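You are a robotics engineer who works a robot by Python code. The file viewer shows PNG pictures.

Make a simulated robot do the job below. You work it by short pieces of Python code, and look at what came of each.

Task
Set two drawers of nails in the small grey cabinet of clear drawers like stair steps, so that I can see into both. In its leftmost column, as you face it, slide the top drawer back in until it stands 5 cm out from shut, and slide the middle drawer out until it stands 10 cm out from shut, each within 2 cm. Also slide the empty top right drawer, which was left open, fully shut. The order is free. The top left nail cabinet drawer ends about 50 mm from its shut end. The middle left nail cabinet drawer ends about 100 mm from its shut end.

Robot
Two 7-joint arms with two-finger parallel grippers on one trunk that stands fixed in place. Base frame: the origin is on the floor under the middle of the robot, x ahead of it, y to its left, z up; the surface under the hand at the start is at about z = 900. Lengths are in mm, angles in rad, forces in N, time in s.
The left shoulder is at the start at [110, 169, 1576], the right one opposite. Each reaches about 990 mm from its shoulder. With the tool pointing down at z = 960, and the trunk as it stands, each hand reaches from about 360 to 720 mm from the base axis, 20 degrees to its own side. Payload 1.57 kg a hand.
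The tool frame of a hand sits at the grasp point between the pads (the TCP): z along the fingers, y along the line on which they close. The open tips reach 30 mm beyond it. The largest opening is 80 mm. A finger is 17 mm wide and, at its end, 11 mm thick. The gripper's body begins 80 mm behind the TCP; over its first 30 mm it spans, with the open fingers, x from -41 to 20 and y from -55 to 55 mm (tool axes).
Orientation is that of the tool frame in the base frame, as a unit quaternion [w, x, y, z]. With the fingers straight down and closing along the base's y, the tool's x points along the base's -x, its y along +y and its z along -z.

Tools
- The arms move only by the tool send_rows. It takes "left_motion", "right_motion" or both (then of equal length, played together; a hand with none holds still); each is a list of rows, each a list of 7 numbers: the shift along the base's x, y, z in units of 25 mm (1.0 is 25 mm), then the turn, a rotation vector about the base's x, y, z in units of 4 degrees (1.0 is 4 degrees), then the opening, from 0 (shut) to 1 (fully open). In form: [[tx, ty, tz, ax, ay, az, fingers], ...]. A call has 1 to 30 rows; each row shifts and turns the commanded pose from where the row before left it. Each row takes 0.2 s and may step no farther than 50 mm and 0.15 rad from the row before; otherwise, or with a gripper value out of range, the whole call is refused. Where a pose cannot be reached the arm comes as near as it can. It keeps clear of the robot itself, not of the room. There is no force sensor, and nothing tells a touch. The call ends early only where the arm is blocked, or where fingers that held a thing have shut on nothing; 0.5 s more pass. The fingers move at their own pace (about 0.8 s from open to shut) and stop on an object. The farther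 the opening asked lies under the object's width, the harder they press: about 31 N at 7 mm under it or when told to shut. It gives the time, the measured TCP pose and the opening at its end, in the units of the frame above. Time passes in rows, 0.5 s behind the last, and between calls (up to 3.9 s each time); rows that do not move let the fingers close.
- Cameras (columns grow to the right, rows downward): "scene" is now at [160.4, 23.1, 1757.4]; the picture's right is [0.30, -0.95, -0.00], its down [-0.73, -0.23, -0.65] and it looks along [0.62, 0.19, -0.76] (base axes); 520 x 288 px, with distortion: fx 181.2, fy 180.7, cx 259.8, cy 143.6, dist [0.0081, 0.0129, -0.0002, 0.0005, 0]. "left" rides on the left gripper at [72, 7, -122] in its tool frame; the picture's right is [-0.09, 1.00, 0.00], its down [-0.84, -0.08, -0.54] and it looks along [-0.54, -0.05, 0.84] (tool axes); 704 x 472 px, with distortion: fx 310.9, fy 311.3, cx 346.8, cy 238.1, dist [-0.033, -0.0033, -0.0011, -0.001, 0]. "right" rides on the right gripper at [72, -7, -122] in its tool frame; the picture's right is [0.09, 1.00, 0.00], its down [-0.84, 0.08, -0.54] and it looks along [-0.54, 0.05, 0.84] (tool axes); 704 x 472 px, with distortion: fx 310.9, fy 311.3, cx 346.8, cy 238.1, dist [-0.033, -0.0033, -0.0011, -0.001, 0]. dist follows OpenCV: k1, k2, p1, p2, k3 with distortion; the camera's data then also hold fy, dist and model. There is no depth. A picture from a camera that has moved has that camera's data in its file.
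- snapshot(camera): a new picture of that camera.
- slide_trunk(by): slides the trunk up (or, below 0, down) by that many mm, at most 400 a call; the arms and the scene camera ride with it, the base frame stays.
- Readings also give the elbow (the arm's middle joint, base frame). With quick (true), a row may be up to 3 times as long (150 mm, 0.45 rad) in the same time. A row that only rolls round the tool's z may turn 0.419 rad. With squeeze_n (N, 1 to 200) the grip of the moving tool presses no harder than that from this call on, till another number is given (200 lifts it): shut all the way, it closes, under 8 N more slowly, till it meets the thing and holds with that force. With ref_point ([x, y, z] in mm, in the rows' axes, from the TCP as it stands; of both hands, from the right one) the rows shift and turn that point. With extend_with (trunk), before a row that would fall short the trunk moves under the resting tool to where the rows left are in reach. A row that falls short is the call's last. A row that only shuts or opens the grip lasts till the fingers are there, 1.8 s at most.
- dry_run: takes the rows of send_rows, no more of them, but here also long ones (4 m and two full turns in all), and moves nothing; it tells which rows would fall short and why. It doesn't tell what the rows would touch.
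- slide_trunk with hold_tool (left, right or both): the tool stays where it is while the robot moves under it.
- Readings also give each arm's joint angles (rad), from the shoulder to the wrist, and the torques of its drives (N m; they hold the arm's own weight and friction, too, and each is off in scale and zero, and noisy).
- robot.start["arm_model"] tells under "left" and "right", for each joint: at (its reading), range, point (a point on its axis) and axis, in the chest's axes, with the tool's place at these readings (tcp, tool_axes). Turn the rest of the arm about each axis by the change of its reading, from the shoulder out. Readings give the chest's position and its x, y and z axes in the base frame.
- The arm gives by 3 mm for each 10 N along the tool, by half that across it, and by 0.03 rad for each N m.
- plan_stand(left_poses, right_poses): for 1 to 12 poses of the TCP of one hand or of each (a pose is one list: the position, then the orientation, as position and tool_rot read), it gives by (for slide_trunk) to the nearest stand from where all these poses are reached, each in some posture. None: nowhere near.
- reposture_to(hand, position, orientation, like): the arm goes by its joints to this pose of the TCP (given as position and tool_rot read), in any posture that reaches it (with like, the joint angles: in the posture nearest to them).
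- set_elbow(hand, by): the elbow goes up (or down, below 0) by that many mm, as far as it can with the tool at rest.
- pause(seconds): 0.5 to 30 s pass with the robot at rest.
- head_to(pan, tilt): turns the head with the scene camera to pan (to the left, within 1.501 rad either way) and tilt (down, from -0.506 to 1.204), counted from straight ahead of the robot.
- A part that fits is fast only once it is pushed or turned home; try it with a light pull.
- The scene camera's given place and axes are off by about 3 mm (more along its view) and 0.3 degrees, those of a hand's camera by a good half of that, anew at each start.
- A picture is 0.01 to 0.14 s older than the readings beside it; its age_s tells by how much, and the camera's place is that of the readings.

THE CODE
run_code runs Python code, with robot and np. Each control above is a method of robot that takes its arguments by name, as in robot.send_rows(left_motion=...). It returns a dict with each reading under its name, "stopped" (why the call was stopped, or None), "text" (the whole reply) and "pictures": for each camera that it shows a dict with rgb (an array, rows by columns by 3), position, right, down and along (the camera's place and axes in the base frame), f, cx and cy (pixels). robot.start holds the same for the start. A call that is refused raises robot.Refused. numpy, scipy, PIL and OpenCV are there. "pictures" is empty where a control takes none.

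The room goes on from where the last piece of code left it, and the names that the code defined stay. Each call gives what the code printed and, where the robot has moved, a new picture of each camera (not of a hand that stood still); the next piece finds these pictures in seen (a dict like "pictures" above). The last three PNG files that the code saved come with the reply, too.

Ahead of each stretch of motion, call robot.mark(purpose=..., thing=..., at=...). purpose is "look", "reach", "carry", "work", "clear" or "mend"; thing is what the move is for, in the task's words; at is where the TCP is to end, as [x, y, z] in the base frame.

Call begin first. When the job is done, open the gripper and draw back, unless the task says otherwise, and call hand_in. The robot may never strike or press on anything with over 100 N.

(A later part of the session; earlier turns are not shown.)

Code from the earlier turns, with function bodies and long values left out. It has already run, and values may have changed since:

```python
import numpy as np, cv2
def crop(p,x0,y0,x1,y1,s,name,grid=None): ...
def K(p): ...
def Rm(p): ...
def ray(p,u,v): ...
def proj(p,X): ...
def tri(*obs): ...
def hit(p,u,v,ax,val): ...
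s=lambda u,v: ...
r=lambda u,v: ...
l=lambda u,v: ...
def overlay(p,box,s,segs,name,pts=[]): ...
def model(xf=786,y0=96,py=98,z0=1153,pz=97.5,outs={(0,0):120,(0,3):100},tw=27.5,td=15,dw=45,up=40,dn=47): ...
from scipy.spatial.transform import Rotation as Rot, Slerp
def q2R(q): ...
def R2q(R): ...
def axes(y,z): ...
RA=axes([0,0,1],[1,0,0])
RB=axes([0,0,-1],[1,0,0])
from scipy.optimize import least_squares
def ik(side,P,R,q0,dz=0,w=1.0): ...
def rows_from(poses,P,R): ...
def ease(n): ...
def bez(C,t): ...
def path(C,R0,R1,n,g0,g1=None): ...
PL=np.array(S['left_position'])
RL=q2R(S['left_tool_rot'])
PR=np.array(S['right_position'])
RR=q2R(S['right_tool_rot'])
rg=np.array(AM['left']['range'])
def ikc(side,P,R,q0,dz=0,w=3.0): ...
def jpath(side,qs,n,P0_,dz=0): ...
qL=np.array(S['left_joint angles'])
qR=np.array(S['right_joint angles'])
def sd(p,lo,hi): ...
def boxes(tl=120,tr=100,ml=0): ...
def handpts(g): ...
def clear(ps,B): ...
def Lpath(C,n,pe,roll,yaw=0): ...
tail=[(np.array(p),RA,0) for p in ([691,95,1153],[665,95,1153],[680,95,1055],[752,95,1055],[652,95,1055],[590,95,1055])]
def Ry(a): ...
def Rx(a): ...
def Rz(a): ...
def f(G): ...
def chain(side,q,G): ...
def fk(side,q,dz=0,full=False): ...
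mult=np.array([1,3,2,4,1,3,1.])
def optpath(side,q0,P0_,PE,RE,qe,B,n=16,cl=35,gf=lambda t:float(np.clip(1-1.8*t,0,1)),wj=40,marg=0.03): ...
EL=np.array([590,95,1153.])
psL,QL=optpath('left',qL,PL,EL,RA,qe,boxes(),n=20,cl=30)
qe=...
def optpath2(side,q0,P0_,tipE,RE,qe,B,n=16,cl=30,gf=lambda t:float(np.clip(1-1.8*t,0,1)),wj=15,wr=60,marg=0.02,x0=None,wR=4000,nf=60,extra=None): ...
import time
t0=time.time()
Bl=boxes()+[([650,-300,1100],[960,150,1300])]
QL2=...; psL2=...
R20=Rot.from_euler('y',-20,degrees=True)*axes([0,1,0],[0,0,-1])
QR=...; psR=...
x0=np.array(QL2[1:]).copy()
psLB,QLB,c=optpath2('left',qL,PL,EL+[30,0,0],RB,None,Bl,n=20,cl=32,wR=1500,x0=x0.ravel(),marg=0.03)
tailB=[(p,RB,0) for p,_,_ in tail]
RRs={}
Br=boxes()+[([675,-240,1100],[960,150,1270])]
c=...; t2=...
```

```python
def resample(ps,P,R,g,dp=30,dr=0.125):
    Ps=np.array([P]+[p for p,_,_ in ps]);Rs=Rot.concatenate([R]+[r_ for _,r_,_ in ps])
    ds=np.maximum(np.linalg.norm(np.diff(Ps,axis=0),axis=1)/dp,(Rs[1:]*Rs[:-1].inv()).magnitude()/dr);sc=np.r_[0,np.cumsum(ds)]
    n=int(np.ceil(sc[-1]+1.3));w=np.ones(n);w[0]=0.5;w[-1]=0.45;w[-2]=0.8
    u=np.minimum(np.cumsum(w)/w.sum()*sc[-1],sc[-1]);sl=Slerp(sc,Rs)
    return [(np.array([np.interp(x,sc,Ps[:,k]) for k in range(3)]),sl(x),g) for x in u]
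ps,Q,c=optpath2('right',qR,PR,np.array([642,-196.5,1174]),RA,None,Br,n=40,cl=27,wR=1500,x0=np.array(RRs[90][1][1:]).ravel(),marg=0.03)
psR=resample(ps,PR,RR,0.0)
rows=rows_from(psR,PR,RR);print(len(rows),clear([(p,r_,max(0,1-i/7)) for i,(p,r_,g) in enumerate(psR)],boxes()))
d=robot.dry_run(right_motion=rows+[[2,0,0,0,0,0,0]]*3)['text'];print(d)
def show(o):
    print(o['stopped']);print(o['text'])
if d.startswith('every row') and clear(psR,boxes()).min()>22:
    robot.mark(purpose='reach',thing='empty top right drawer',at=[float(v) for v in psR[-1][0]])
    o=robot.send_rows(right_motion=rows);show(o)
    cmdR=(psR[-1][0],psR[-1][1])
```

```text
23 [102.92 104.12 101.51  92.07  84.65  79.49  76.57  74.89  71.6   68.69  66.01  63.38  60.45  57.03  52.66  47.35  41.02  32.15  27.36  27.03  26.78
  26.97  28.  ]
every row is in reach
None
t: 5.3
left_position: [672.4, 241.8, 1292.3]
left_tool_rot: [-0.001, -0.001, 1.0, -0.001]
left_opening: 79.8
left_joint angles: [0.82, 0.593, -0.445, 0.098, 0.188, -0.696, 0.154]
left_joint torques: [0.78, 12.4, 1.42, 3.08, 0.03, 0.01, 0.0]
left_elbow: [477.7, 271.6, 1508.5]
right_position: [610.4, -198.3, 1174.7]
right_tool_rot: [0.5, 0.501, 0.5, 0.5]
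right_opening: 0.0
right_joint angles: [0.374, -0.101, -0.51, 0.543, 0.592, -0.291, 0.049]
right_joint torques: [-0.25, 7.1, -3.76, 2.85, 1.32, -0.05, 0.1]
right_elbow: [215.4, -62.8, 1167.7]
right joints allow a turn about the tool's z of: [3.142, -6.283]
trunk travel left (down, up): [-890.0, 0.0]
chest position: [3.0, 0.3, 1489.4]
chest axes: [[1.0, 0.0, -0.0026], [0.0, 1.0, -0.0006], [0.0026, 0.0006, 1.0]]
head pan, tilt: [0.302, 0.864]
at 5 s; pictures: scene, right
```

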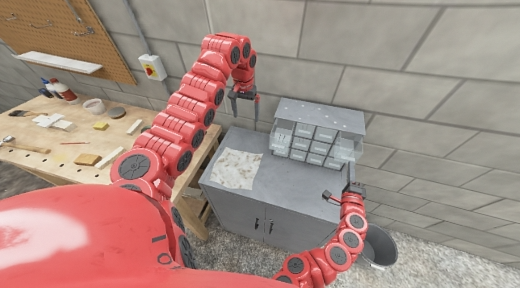

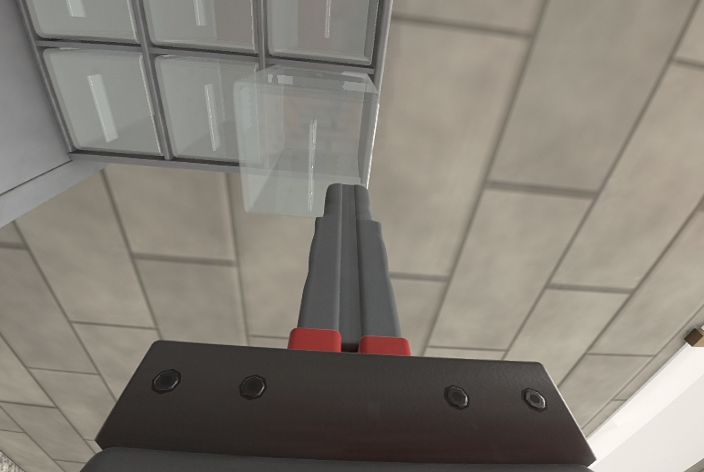

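```python
P1=dict(seen);print({a:b for a,b in P1['right'].items() if a!='rgb'})
m=model(xf=785.5,y0=95,py=97.2,dw=42,up=37,dn=46)
def tipbox(o,side,h=11):
    p=np.array(o[side+'_position']);R=q2R(o[side+'_tool_rot']);h=h+o[side+'_opening']/2
    return [(p+R.apply([[8.5,-h,0],[8.5,-h,30],[8.5,h,30],[8.5,h,0]]),'green')]
overlay(P1['right'],(160,0,420,260),4.5,m+tipbox(o,'right'),'a.png',pts=[[685.5,-198,1174.7]])
crop(P1['right'],160,0,420,260,4.5,'b.png')
crop(P1['right'],0,0,260,220,4.5,'c.png')
```

```text
{'position': array([ 488.7, -126.8, 1166.4]), 'right': array([-0.  ,  0.09,  1.  ]), 'down': array([-0.54, -0.84,  0.08]), 'along': array([ 0.84, -0.54,  0.05]), 'f': 310.9, 'cx': 346.8, 'cy': 238.1, 'fy': 311.3, 'dist': array([-0.03, -0.  , -0.  , -0.  ,  0.  ]), 'model': 'radial', 'age_s': 0.042}
at 5 s; pictures: a.png, b.png, c.png
```

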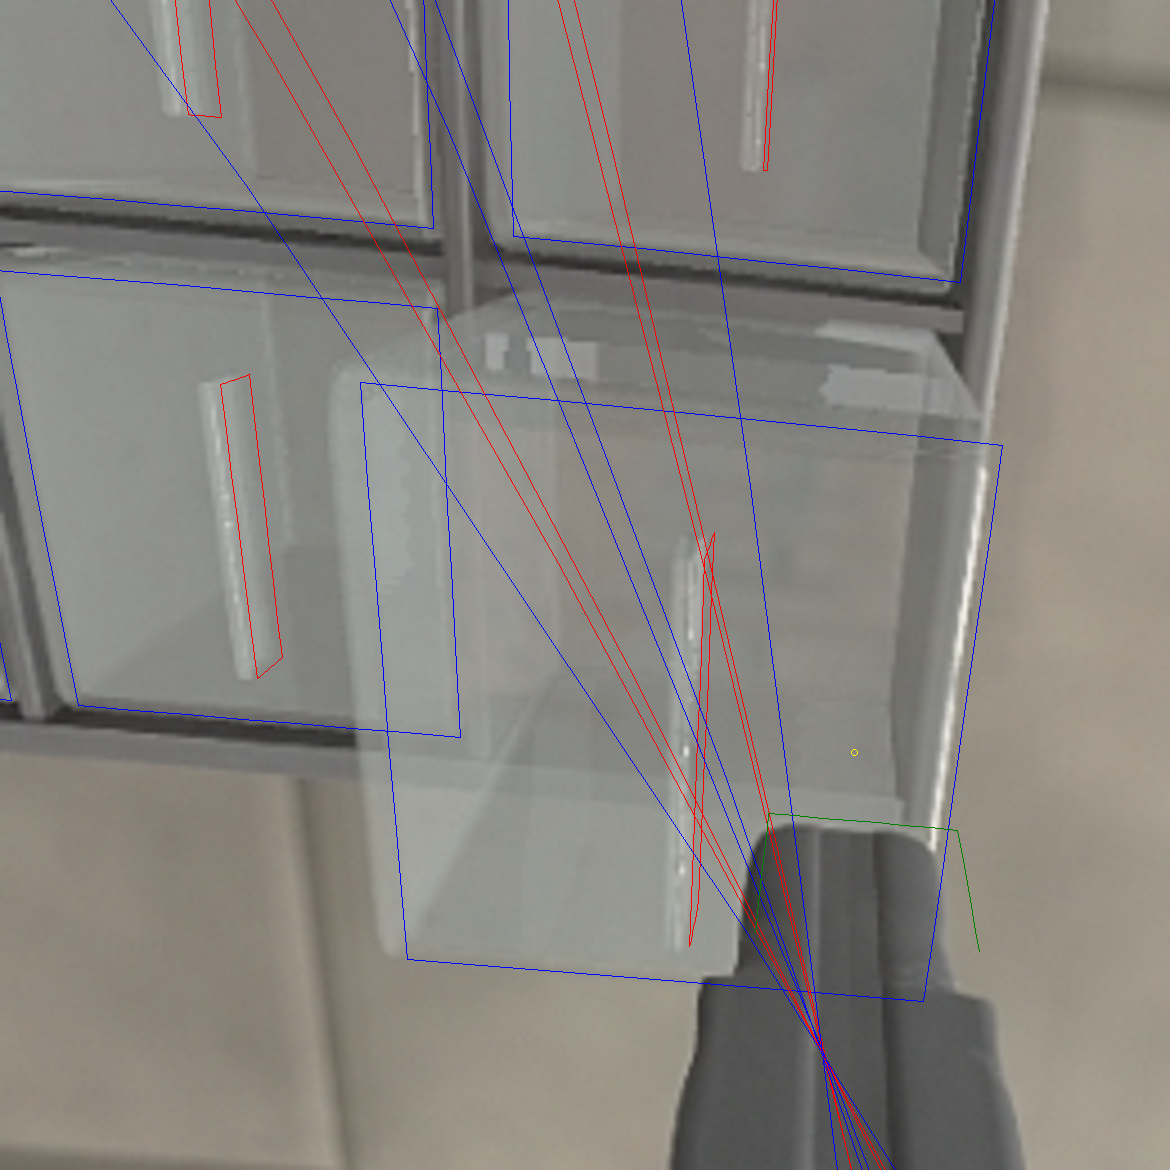

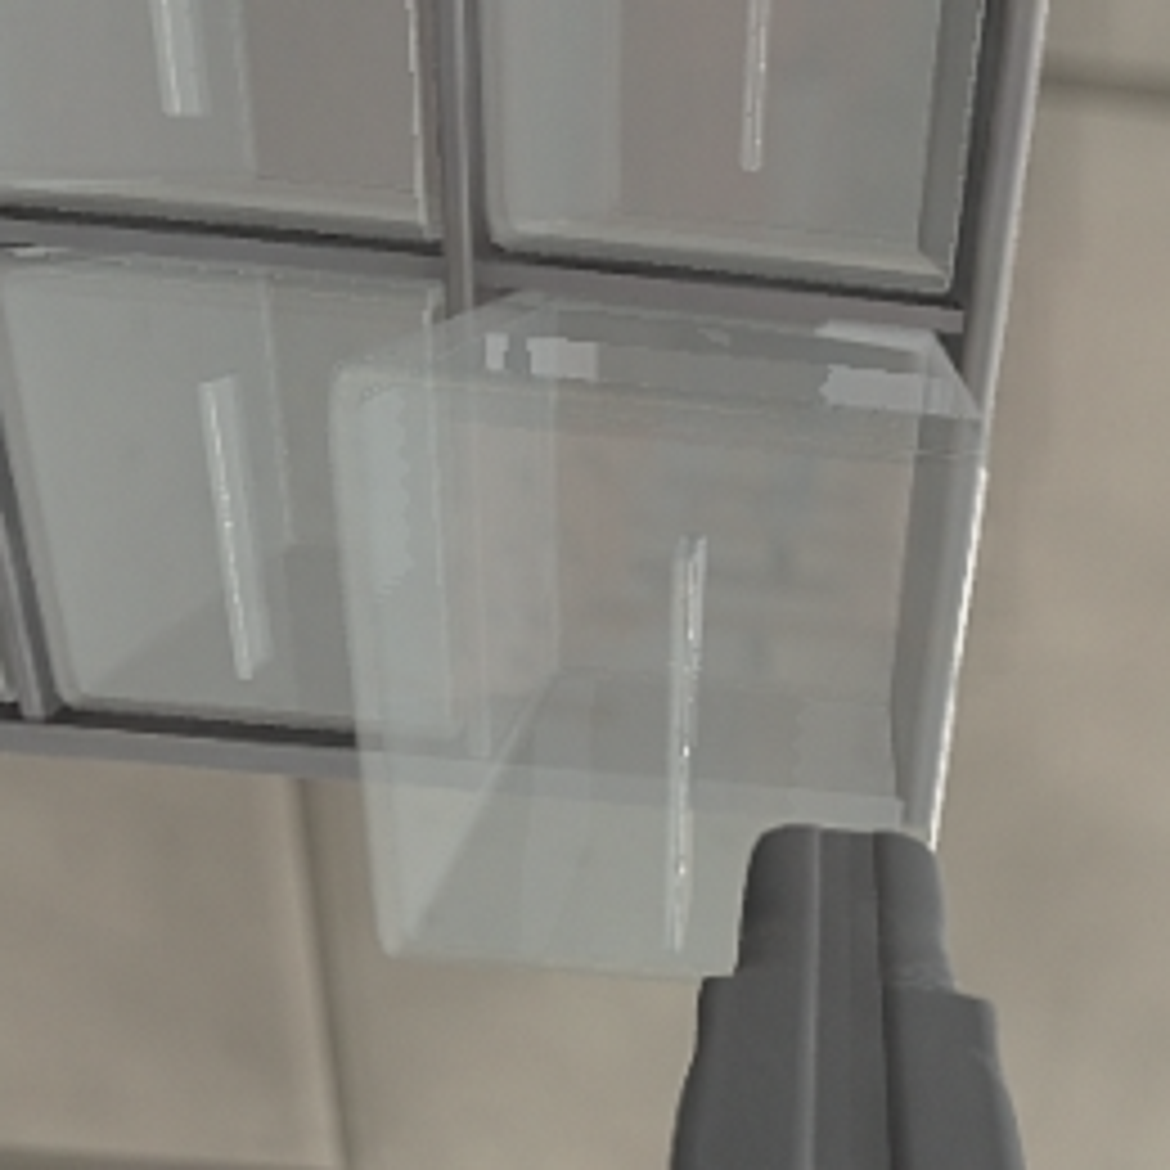

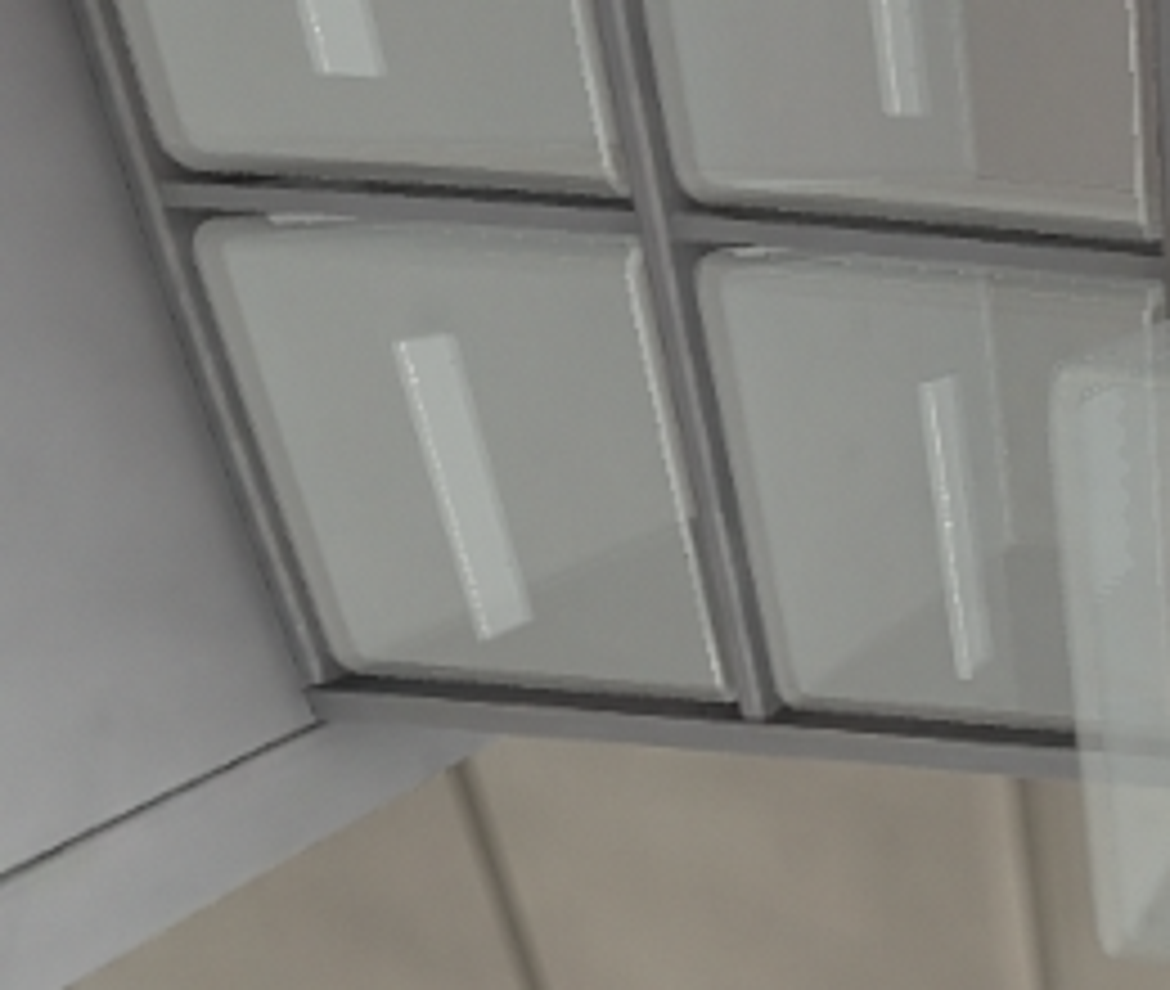

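```python
def steps(P,R,E,w,g):
    u=np.cumsum(w)/np.sum(w);return [(np.array(P)+(np.array(E)-P)*t,R,g) for t in u]
ps=steps(cmdR[0],RA,[654,-196,1171],[12,17,13],0.0)+steps(np.array([654,-196,1171.]),RA,[755,-196,1171],[10,12,14,14,14,13,10,7,4,3],0.0)
robot.mark(purpose='work',thing='empty top right drawer',at=[755,-196,1171])
o=robot.send_rows(right_motion=rows_from(ps,*cmdR));show(o);cmdR=(ps[-1][0],RA)
p=robot.snapshot(camera='right')['pictures']['right'];P2={'right':p}
m=model(xf=785.5,y0=95,py=97.2,z0=1150.5,dw=42,up=37,dn=46,outs={})
mR=[m[k] for k in range(len(m)) if (k//2)%4>=2]
overlay(p,(120,0,440,280),3.6,mR+tipbox(o,'right'),'a.png')
crop(p,120,0,440,280,3.6,'b.png')
```

```text
None
t: 9.2
left_position: [672.4, 241.5, 1292.4]
left_tool_rot: [-0.001, -0.001, 1.0, -0.001]
left_opening: 79.8
left_joint angles: [0.824, 0.593, -0.447, 0.099, 0.188, -0.698, 0.155]
left_joint torques: [0.34, 12.1, 1.6, 3.07, 0.0, 0.02, -0.05]
left_elbow: [474.5, 270.4, 1507.1]
right_position: [752.3, -196.8, 1171.3]
right_tool_rot: [0.5, 0.501, 0.5, 0.499]
right_opening: 0.0
right_joint angles: [0.595, 0.047, -0.435, 0.358, 0.621, -0.162, 0.105]
right_joint torques: [-0.03, 10.11, -6.11, 3.07, 0.83, 0.13, 0.11]
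right_elbow: [325.5, -115.3, 1167.2]
right joints allow a turn about the tool's z of: [3.316, -6.283]
trunk travel left (down, up): [-890.0, 0.0]
chest position: [4.6, 0.4, 1490.6]
chest axes: [[1.0, 0.0, -0.003], [0.0, 1.0, -0.0005], [0.003, 0.0005, 1.0]]
head pan, tilt: [0.302, 0.864]
at 9 s; pictures: scene, right, a.png, b.png
```

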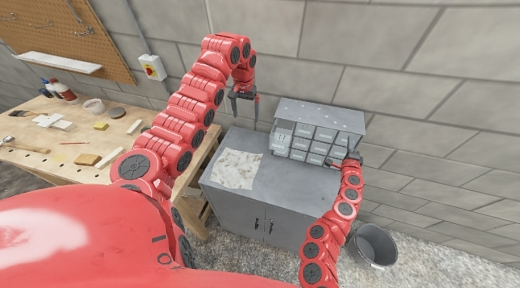

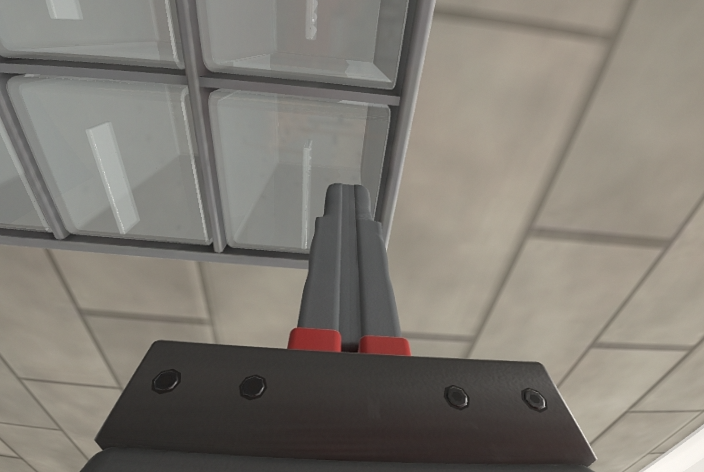

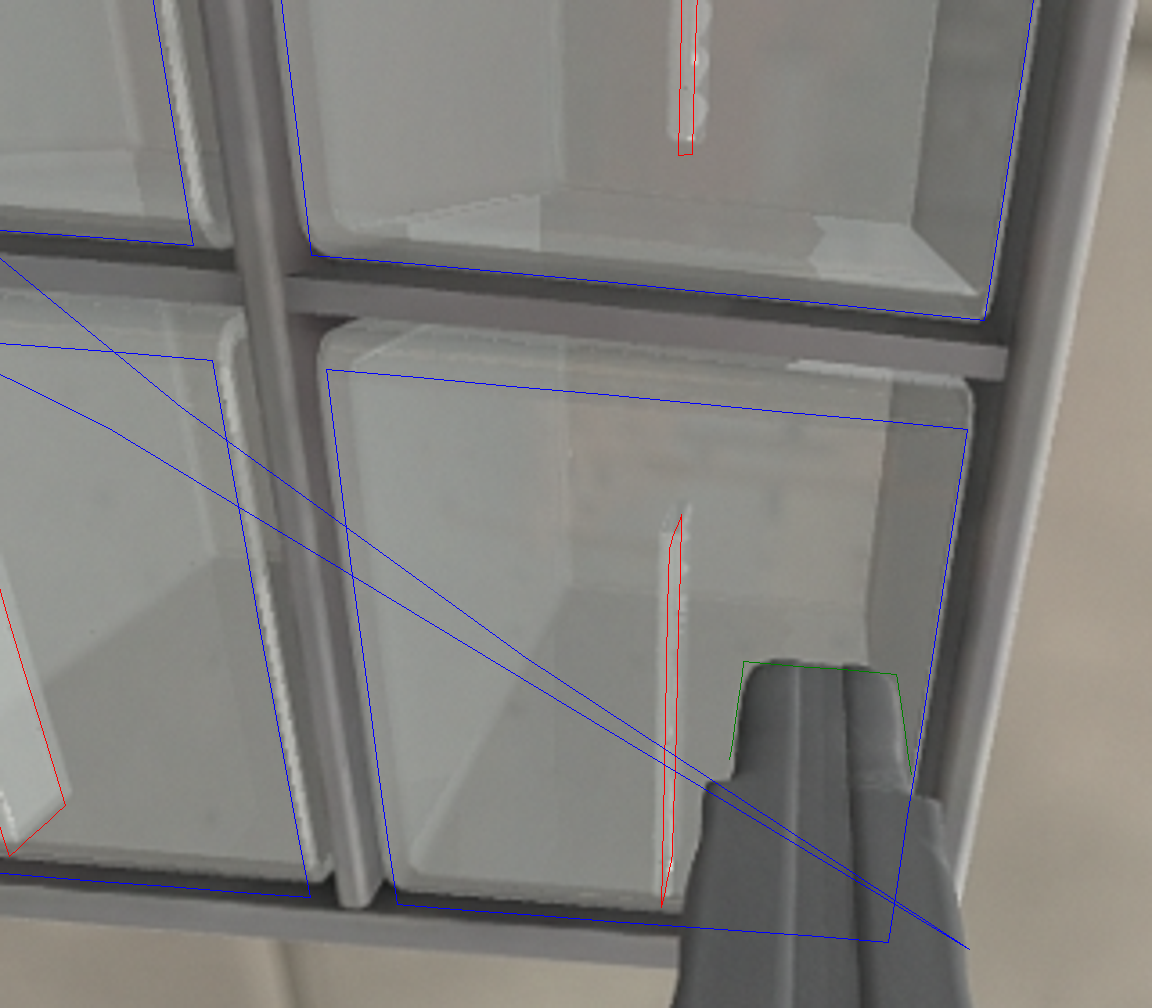

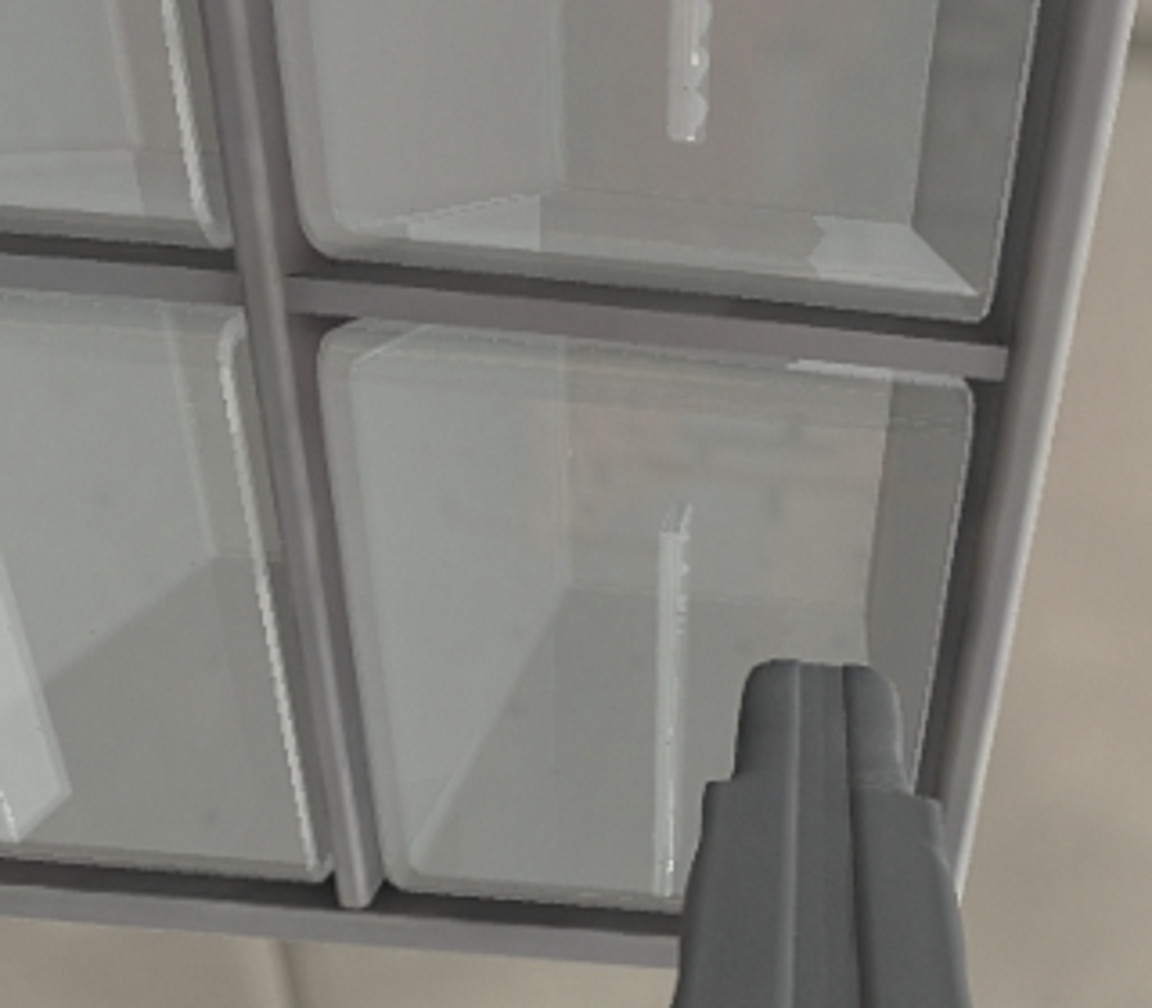

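```python
from scipy.ndimage import gaussian_filter1d
def edge(p,u,v0,v1,sign=-1,w=3):
    g=np.asarray(p['rgb'],float).mean(2)[v0:v1,u-w:u+w+1].mean(1);d=sign*np.gradient(gaussian_filter1d(g,0.6));k=int(np.argmax(d[1:-1]))+1
    return v0+k+0.5*(d[k-1]-d[k+1])/(d[k-1]-2*d[k]+d[k+1])
p=P2['right']
for u in (10,30,85,110,150,175,200,240,260,280,298):
    vc=int(round(244+(u-200)*0.075));v=edge(p,u,vc-5,vc+4);v2=edge(p,u,vc+1,vc+12,1)
    print(u,round(v,2),hit(p,u,v,0,785),hit(p,u,v2,0,785))
crop(p,0,200,330,280,4,'a.png')
```

```text
10 228.23 [ 785.  -234.7  972.1] [ 785.  -240.3  969.3]
30 229.53 [ 785.  -234.4  984.9] [ 785.  -240.4  982.1]
85 234.53 [ 785.  -234.7 1018.7] [ 785.  -240.2 1016.7]
110 236.58 [ 785.  -234.7 1033.8] [ 785.  -240.4 1032. ]
150 240.01 [ 785.  -234.9 1057.7] [ 785.  -240.3 1056.3]
175 241.77 [ 785.  -234.7 1072.6] [ 785.  -240.3 1071.4]
200 243.89 [ 785.  -234.8 1087.4] [ 785.  -240.7 1086.4]
240 247.58 [ 785.  -235.2 1111.1] [ 785.  -240.5 1110.6]
260 249.35 [ 785.  -235.4 1123. ] [ 785.  -240.6 1122.7]
280 250.81 [ 785.  -235.4 1134.9] [ 785.  -240.3 1134.8]
298 252.23 [ 785.  -235.4 1145.7] [ 785.  -240.6 1145.8]
at 9 s; pictures: a.png
```

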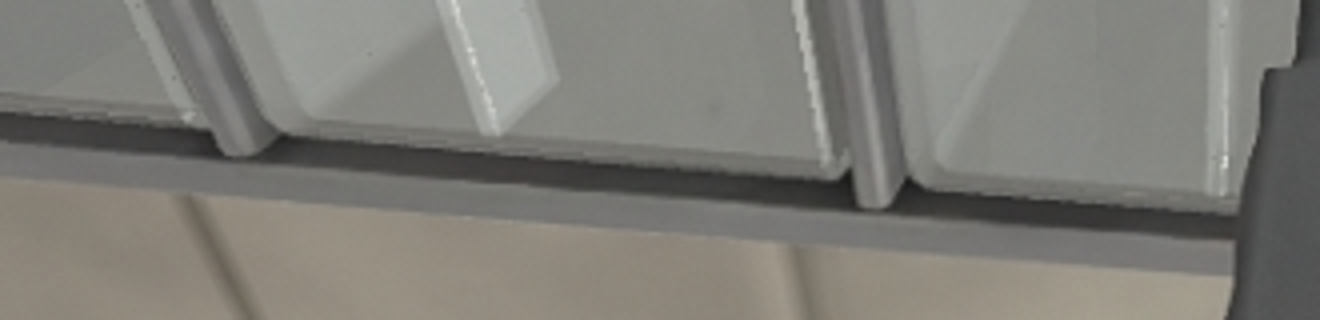

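```python
robot.mark(purpose='work',thing='empty top right drawer',at=[757,-196,1171])
ps=steps(cmdR[0],RA,[757,-196,1171],[1],0.0)
o=robot.send_rows(right_motion=rows_from(ps,*cmdR));cmdR=(ps[-1][0],RA);print(o['stopped'],o['right_position'],o['right_joint torques'])
robot.mark(purpose='clear',thing='empty top right drawer',at=[675,-250,1175])
ps=path([cmdR[0],[705,-196,1171],[675,-250,1175]],RA,RA,6,0.0)
ps=[(p,r_,0.0 if i<2 else 1.0) for i,(p,r_,g) in enumerate(ps)]
o=robot.send_rows(right_motion=rows_from(ps,*cmdR));cmdR=(ps[-1][0],RA);show(o)
PL=np.array(o['left_position']);RL=q2R(o['left_tool_rot']);qL=np.array(o['left_joint angles'])
ps,QLB2,c=optpath2('left',qL,PL,np.array([626,95,1128.]),RB,None,Bl,n=40,cl=27,wR=1500,x0=np.array(QLB[1:]).ravel(),marg=0.04)
psL=resample(ps,PL,RL,0.0);print(len(psL),clear([(p,r_,max(0,1-i/7)) for i,(p,r_,g) in enumerate(psL)],boxes()))
for p,r_,g in psL[1::2]: print(p,r_.apply([0,0,1]))
tailB=[(np.array(p),RB,0.) for p in ([703,95,1128],[680,95,1110],[700,95,1053],[750,95,1053],[650,95,1053],[605,95,1053])]
print(robot.dry_run(left_motion=rows_from((psL+tailB)[:30],PL,RL))['text'])
```

```text
None [755.5, -195.4, 1172.4] [0.34, 9.14, -6.32, 3.31, 0.79, 0.06, 0.12]
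None
t: 11.4
left_position: [672.4, 241.3, 1292.4]
left_tool_rot: [-0.001, -0.001, 1.0, 0.0]
left_opening: 79.8
left_joint angles: [0.822, 0.593, -0.447, 0.099, 0.188, -0.696, 0.155]
left_joint torques: [0.56, 12.32, 1.48, 3.45, 0.0, 0.01, -0.02]
left_elbow: [479.3, 271.1, 1508.4]
right_position: [672.0, -251.7, 1176.4]
right_tool_rot: [0.501, 0.501, 0.5, 0.499]
right_opening: 79.8
right_joint angles: [0.63, -0.028, -0.438, 0.469, 0.6, -0.288, 0.145]
right_joint torques: [0.31, 8.36, -4.73, 2.45, 1.46, 0.03, 0.09]
right_elbow: [278.9, -118.8, 1158.6]
right joints allow a turn about the tool's z of: [3.142, -6.283]
trunk travel left (down, up): [-890.0, 0.0]
chest position: [4.3, 0.1, 1490.6]
chest axes: [[1.0, 0.0, -0.0027], [0.0, 1.0, -0.0003], [0.0027, 0.0003, 1.0]]
head pan, tilt: [0.302, 0.864]
22 [84.37 83.96 83.09 81.75 79.95 77.74 75.2  72.41 68.9  65.56 62.2  58.61 54.53 49.35 42.8  36.13 31.86 32.36 30.33 26.44 23.82 24.  ]
[ 673.19  239.1  1282.12] [ 0.02 -0.18 -0.98]
[ 675.6  236.1 1268.9] [ 0.07 -0.41 -0.91]
[ 676.98  234.29 1255.47] [ 0.15 -0.6  -0.79]
[ 675.09  232.68 1242.03] [ 0.27 -0.73 -0.62]
[ 668.82  229.75 1229.44] [ 0.4  -0.81 -0.43]
[ 657.52  224.22 1217.92] [ 0.55 -0.8  -0.24]
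[ 640.78  214.76 1205.65] [ 0.69 -0.72 -0.06]
[ 617.73  197.79 1188.75] [ 0.82 -0.57  0.07]
[ 592.41  166.04 1163.39] [ 0.93 -0.37  0.09]
[ 592.09  119.43 1138.34] [ 0.99 -0.14  0.04]
[ 596.   95. 1128.] [1. 0. 0.]
every row is in reach
at 11 s; pictures: scene, right
```

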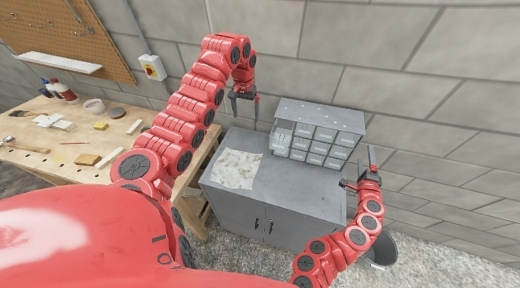

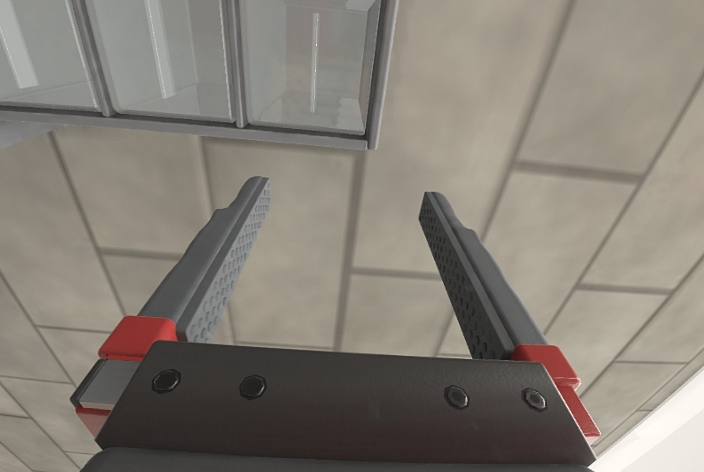

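```python
qRn=np.array(o['right_joint angles']);AR=fk('right',qRn,0,True)[3];print(AR)
def sim(side,q,ps,wv):
    qs=[]
    for P,R,g in ps:
        q0=q.copy()
        def f(q):
            p,Rt=fk(side,q);return np.r_[p-P,300*(Rot.from_matrix(Rt)*R.inv()).as_rotvec(),wv*(q-q0)]
        q=least_squares(f,np.clip(q0,rg[:,0]+1e-3,rg[:,1]-1e-3),bounds=(rg[:,0],rg[:,1])).x;qs.append(q)
    return qs
for wv in (np.ones(7),mult,np.sqrt(mult)):
    print('right sim',sim('right',qR,psR,wv)[-1])
    qs=sim('left',qL,psL+tailB,wv)
    for q in qs[-8:]:
        AL=fk('left',q,0,True)[3];print('  ',q,np.linalg.norm(AL[:,None]-AR[None],axis=2).min().round(),AL.min(0))
crop(seen['scene'],240,130,420,288,5,'a.png')
```

```text
[[ 110.85 -167.67 1576.54]
 [ 110.85 -167.66 1491.48]
 [ 109.55 -166.7  1433.97]
 [ 106.95 -164.8  1376.52]
 [ 103.04 -161.95 1319.09]
 [ 113.89 -139.62 1267.1 ]
 [ 137.47 -101.98 1230.32]
 [ 179.41  -83.74 1195.39]
 [ 230.71  -88.76 1169.78]
 [ 280.28 -115.95 1159.02]
 [ 317.44 -159.47 1165.45]
 [ 352.63 -200.69 1171.54]
 [ 400.76 -231.96 1176.22]
 [ 455.89 -248.42 1178.76]
 [ 515.89 -248.72 1178.97]]
right sim [ 0.41 -0.1  -0.55  0.54  0.57 -0.31 -0.02]
   [ 0.32 -0.15 -0.59  0.48  0.85 -0.25 -0.46] 101.0 [  54.28    7.31 1128.44]
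   [ 0.27 -0.14 -0.61  0.47  0.92 -0.21 -0.55] 93.0 [  52.92    3.52 1128.  ]
   [ 0.44 -0.02 -0.48  0.35  1.1  -0.11 -0.53] 139.0 [ 104.9    48.08 1128.  ]
   [ 0.43 -0.04 -0.47  0.36  1.2  -0.13 -0.62] 131.0 [  96.91   43.68 1110.  ]
   [ 0.89 -0.06 -0.48  0.22  1.5  -0.19 -1.19] 151.0 [  98.28   61.17 1053.01]
   [ 0.92  0.07 -0.46  0.08  2.31 -0.18 -1.82] 223.0 [ 110.72   95.02 1053.03]
   [ 0.16 -0.02 -0.24  0.34  2.39 -0.08 -1.33] 191.0 [ 103.76   85.02 1052.99]
   [ 0.07 -0.06 -0.23  0.39  2.39 -0.07 -1.29] 199.0 [  70.5    84.55 1053.  ]
right sim [ 0.45 -0.11 -0.63  0.53  0.52 -0.33 -0.15]
   [ 0.36 -0.16 -0.63  0.48  0.82 -0.27 -0.51] 96.0 [  53.44    2.72 1128.44]
   [ 0.29 -0.15 -0.63  0.46  0.91 -0.22 -0.58] 90.0 [  52.06    0.43 1128.  ]
   [ 0.57 -0.05 -0.55  0.33  1.05 -0.14 -0.66] 129.0 [  97.07   38.99 1128.01]
   [ 0.56 -0.07 -0.53  0.34  1.11 -0.16 -0.71] 119.0 [  90.25   32.92 1110.  ]
   [ 0.93 -0.07 -0.49  0.21  1.45 -0.19 -1.19] 149.0 [  97.12   59.7  1053.02]
   [ 0.86  0.07 -0.44  0.09  2.34 -0.18 -1.8 ] 220.0 [ 110.72   95.03 1053.04]
   [ 0.2  -0.02 -0.26  0.34  2.25 -0.09 -1.24] 184.0 [ 102.63   80.2  1052.97]
   [ 0.11 -0.07 -0.25  0.39  2.25 -0.08 -1.19] 194.0 [  70.49   79.33 1053.  ]
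right sim [ 0.43 -0.11 -0.6   0.54  0.54 -0.32 -0.1 ]
   [ 0.36 -0.16 -0.63  0.48  0.82 -0.27 -0.51] 96.0 [  53.44    2.72 1128.44]
   [ 0.29 -0.15 -0.63  0.46  0.91 -0.22 -0.58] 90.0 [  52.06    0.43 1128.  ]
   [ 0.52 -0.04 -0.52  0.34  1.07 -0.13 -0.62] 132.0 [ 100.08   42.57 1128.01]
   [ 0.52 -0.06 -0.51  0.35  1.14 -0.15 -0.68] 123.0 [  92.47   36.29 1110.  ]
   [ 0.94 -0.07 -0.49  0.21  1.44 -0.19 -1.19] 148.0 [  96.92   59.4  1053.01]
   [ 0.92  0.07 -0.46  0.08  2.31 -0.18 -1.82] 223.0 [ 110.72   95.03 1053.03]
   [ 0.17 -0.02 -0.25  0.34  2.34 -0.08 -1.3 ] 189.0 [ 103.41   83.51 1052.99]
   [ 0.08 -0.07 -0.23  0.39  2.35 -0.08 -1.26] 198.0 [  70.49   82.96 1053.  ]
at 11 s; pictures: a.png
```

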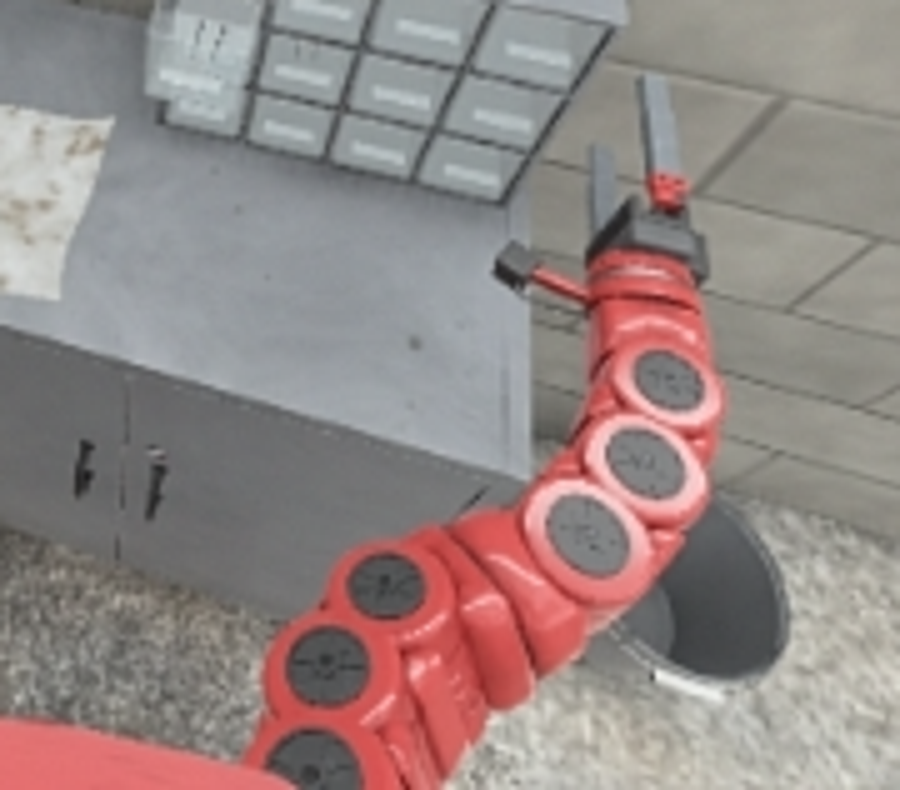

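```python
def tipP(t,R): return np.array(t,float)-R.apply([0,0,30])
plans={}
for yaw in (20,28):
    RY=Rot.from_euler('z',-yaw,degrees=True)*RB
    ps,Qy,c=optpath2('left',qL,PL,np.array([624,100,1128.]),RY,None,Bl,n=40,cl=26,wR=1500,x0=np.array(QLB2[1:]).ravel(),marg=0.04)
    pa=resample(ps,PL,RL,0.0)
    pb=steps(pa[-1][0],RY,tipP([731,96,1128],RY),[1]*8,0.0)
    pc=path([pb[-1][0],[670,105,1125],[670,97,1053],[715,95,1053]],RY,RB,9,0.0)
    pd=steps(pc[-1][0],RB,[750,95,1053],[1]*3,0.)+steps(np.array([750,95,1053.]),RB,[650,95,1053],[1]*7,0.)+steps(np.array([650,95,1053.]),RB,[605,95,1053],[1]*3,0.)
    print(yaw,len(pa),clear(pa,boxes()).min(),robot.dry_run(left_motion=rows_from(pa+pb[3::4]+pc[2::3]+[pd[2],pd[9],pd[-1]],PL,RL))['text'])
    al=pa+pb+pc+pd;qs=sim('left',qL,al,np.ones(7))
    for (p,_,_),q in list(zip(al,qs))[len(pa)-5::2]:
        AL=fk('left',q,0,True)[3];print('  ',p,q,np.linalg.norm(AL[:,None]-AR[None],axis=2).min().round(),AL.min(0))
    plans[yaw]=(pa,RY)
```

```text
20 20 22.92181871006892 every row is in reach
   [ 608.37  187.04 1172.26] [ 1.02  0.   -0.36  0.42  0.93 -0.6  -0.02] 228.0 [ 110.72  142.29 1139.77]
   [ 591.35  142.71 1144.23] [ 0.78 -0.09 -0.41  0.48  0.84 -0.51 -0.06] 155.0 [  87.68   69.15 1133.93]
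   [ 595.81  110.26 1128.  ] [ 0.56 -0.12 -0.46  0.49  0.76 -0.41 -0.11] 131.0 [  73.83   44.55 1128.  ]
   [ 622.56  109.26 1128.  ] [ 0.58 -0.09 -0.45  0.46  0.75 -0.39 -0.11] 142.0 [  83.96   54.81 1128.  ]
   [ 649.31  108.26 1128.  ] [ 0.6  -0.06 -0.44  0.43  0.75 -0.36 -0.1 ] 154.0 [  92.35   66.38 1128.  ]
   [ 676.06  107.26 1128.  ] [ 0.63 -0.03 -0.43  0.4   0.77 -0.33 -0.11] 166.0 [ 100.98   79.5  1128.  ]
   [ 702.81  106.26 1128.  ] [ 0.66 -0.   -0.42  0.36  0.79 -0.3  -0.12] 181.0 [ 109.91   94.46 1128.  ]
   [ 688.71  105.06 1120.9 ] [ 0.62 -0.03 -0.44  0.37  0.8  -0.29 -0.17] 166.0 [ 102.82   77.53 1120.9 ]
   [ 679.65  101.9  1096.99] [ 0.61 -0.05 -0.44  0.36  0.94 -0.24 -0.35] 156.0 [  97.7    65.72 1096.99]
   [ 686.53   98.03 1068.3 ] [ 0.71 -0.05 -0.45  0.29  1.2  -0.2  -0.72] 152.0 [  97.65   62.37 1068.3 ]
   [ 705.89   95.53 1054.09] [ 0.95 -0.06 -0.49  0.21  1.41 -0.19 -1.14] 155.0 [  99.08   66.34 1054.09]
   [ 726.67   95.   1053.  ] [ 1.16 -0.06 -0.51  0.13  1.51 -0.19 -1.41] 174.0 [ 102.79   79.94 1053.  ]
   [ 750.   95. 1053.] [ 1.62 -0.09 -0.49  0.01  1.43 -0.2  -1.7 ] 208.0 [ 110.72   95.   1053.01]
   [ 721.43   95.   1053.  ] [ 1.22 -0.09 -0.51  0.15  1.33 -0.21 -1.32] 162.0 [ 100.08   70.31 1053.  ]
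   [ 692.86   95.   1053.  ] [ 1.04 -0.11 -0.51  0.22  1.23 -0.22 -1.12] 135.0 [  91.99   45.99 1053.  ]
   [ 664.29   95.   1053.  ] [ 0.94 -0.13 -0.52  0.27  1.16 -0.24 -1.  ] 117.0 [  83.96   27.54 1053.  ]
   [ 635.   95. 1053.] [ 0.87 -0.16 -0.52  0.32  1.11 -0.27 -0.93] 97.0 [  75.74   12.   1053.  ]
   [ 605.   95. 1053.] [ 0.83 -0.19 -0.53  0.36  1.07 -0.3  -0.88] 82.0 [  67.57   -1.52 1053.  ]
28 19 21.774755934927043 every row is in reach
   [ 612.37  191.33 1175.79] [ 1.01  0.04 -0.34  0.41  0.91 -0.62  0.08] 250.0 [ 110.72  165.25 1149.29]
   [ 592.77  146.35 1145.18] [ 0.82 -0.06 -0.36  0.48  0.85 -0.55  0.05] 179.0 [  96.77   94.62 1133.74]
   [ 597.51  114.08 1128.  ] [ 0.68 -0.09 -0.4   0.48  0.82 -0.47 -0.03] 156.0 [  85.83   67.03 1128.  ]
   [ 624.26  113.08 1128.  ] [ 0.68 -0.06 -0.39  0.45  0.81 -0.44 -0.03] 165.0 [  93.39   79.43 1128.  ]
   [ 651.01  112.08 1128.  ] [ 0.69 -0.04 -0.39  0.42  0.81 -0.42 -0.04] 177.0 [ 101.3    92.82 1128.  ]
   [ 677.76  111.08 1128.  ] [ 0.71 -0.   -0.38  0.38  0.82 -0.39 -0.05] 192.0 [ 109.51  107.55 1128.  ]
   [ 704.51  110.08 1128.  ] [ 0.73  0.03 -0.38  0.34  0.85 -0.36 -0.08] 210.0 [ 110.72  124.04 1128.  ]
   [ 689.67  107.21 1120.9 ] [ 0.67 -0.01 -0.4   0.37  0.83 -0.33 -0.11] 185.0 [ 108.84  100.73 1120.9 ]
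   [ 679.96  102.6  1096.99] [ 0.64 -0.04 -0.41  0.36  0.92 -0.28 -0.28] 168.0 [ 100.83   78.43 1096.99]
   [ 686.58   98.13 1068.3 ] [ 0.71 -0.04 -0.44  0.3   1.15 -0.22 -0.63] 158.0 [  99.16   68.32 1068.3 ]
   [ 705.89   95.53 1054.09] [ 0.95 -0.06 -0.49  0.21  1.39 -0.2  -1.11] 156.0 [  99.25   67.26 1054.09]
   [ 726.67   95.   1053.  ] [ 1.18 -0.06 -0.51  0.13  1.49 -0.19 -1.41] 173.0 [ 102.55   79.39 1053.  ]
   [ 750.   95. 1053.] [ 1.62 -0.09 -0.49  0.01  1.42 -0.2  -1.69] 207.0 [ 110.72   95.   1053.01]
   [ 721.43   95.   1053.  ] [ 1.22 -0.09 -0.51  0.15  1.32 -0.21 -1.32] 162.0 [ 100.03   69.93 1053.  ]
   [ 692.86   95.   1053.  ] [ 1.05 -0.11 -0.52  0.22  1.22 -0.22 -1.12] 135.0 [  91.89   45.5  1053.  ]
   [ 664.29   95.   1053.  ] [ 0.95 -0.14 -0.52  0.27  1.15 -0.25 -1.  ] 116.0 [  83.86   27.   1053.  ]
   [ 635.   95. 1053.] [ 0.88 -0.16 -0.52  0.32  1.1  -0.27 -0.93] 96.0 [  75.67   11.4  1053.  ]
   [ 605.   95. 1053.] [ 0.83 -0.19 -0.53  0.36  1.06 -0.3  -0.88] 82.0 [  67.55   -2.13 1053.  ]
at 11 s; pictures: scene
```

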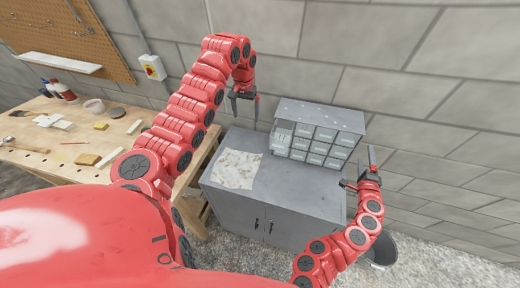

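```python
pa,RY=plans[20]
robot.mark(purpose='reach',thing='top left nail cabinet drawer',at=[float(v) for v in pa[-1][0]])
o=robot.send_rows(left_motion=rows_from(pa,PL,RL));cmdL=(pa[-1][0],pa[-1][1]);show(o)
p=robot.snapshot(camera='left')['pictures']['left'];P3={'left':p}
m=model(xf=784,y0=95,py=96.3,z0=1150.5,dw=42,up=37,dn=46,outs={(0,0):120})
mL=[m[k] for k in range(len(m)) if (k//2)%4<2]
overlay(p,(220,0,560,260),3.6,mL+tipbox(o,'left'),'a.png')
crop(p,220,0,560,260,3.6,'b.png')
```

```text
None
t: 16.6
left_position: [591.8, 107.7, 1128.3]
left_tool_rot: [0.406, -0.405, 0.58, -0.578]
left_opening: 0.0
left_joint angles: [0.564, -0.129, -0.482, 0.499, 0.737, -0.422, -0.133]
left_joint torques: [-0.16, 5.09, -4.34, 1.91, 1.65, -0.03, 0.03]
left_elbow: [210.7, 63.6, 1153.2]
right_position: [673.8, -251.8, 1177.4]
right_tool_rot: [0.501, 0.501, 0.501, 0.498]
right_opening: 79.8
right_joint angles: [0.642, -0.028, -0.447, 0.466, 0.593, -0.291, 0.127]
right_joint torques: [-0.04, 7.46, -5.07, 2.54, 1.38, 0.08, 0.11]
right_elbow: [281.5, -118.2, 1162.6]
left joints allow a turn about the tool's z of: [6.283, -3.316]
trunk travel left (down, up): [-890.0, 0.0]
chest position: [3.4, 0.3, 1491.0]
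chest axes: [[1.0, 0.0, -0.0019], [0.0, 1.0, 0.0002], [0.0019, -0.0002, 1.0]]
head pan, tilt: [0.302, 0.864]
at 17 s; pictures: scene, left, a.png, b.png
```

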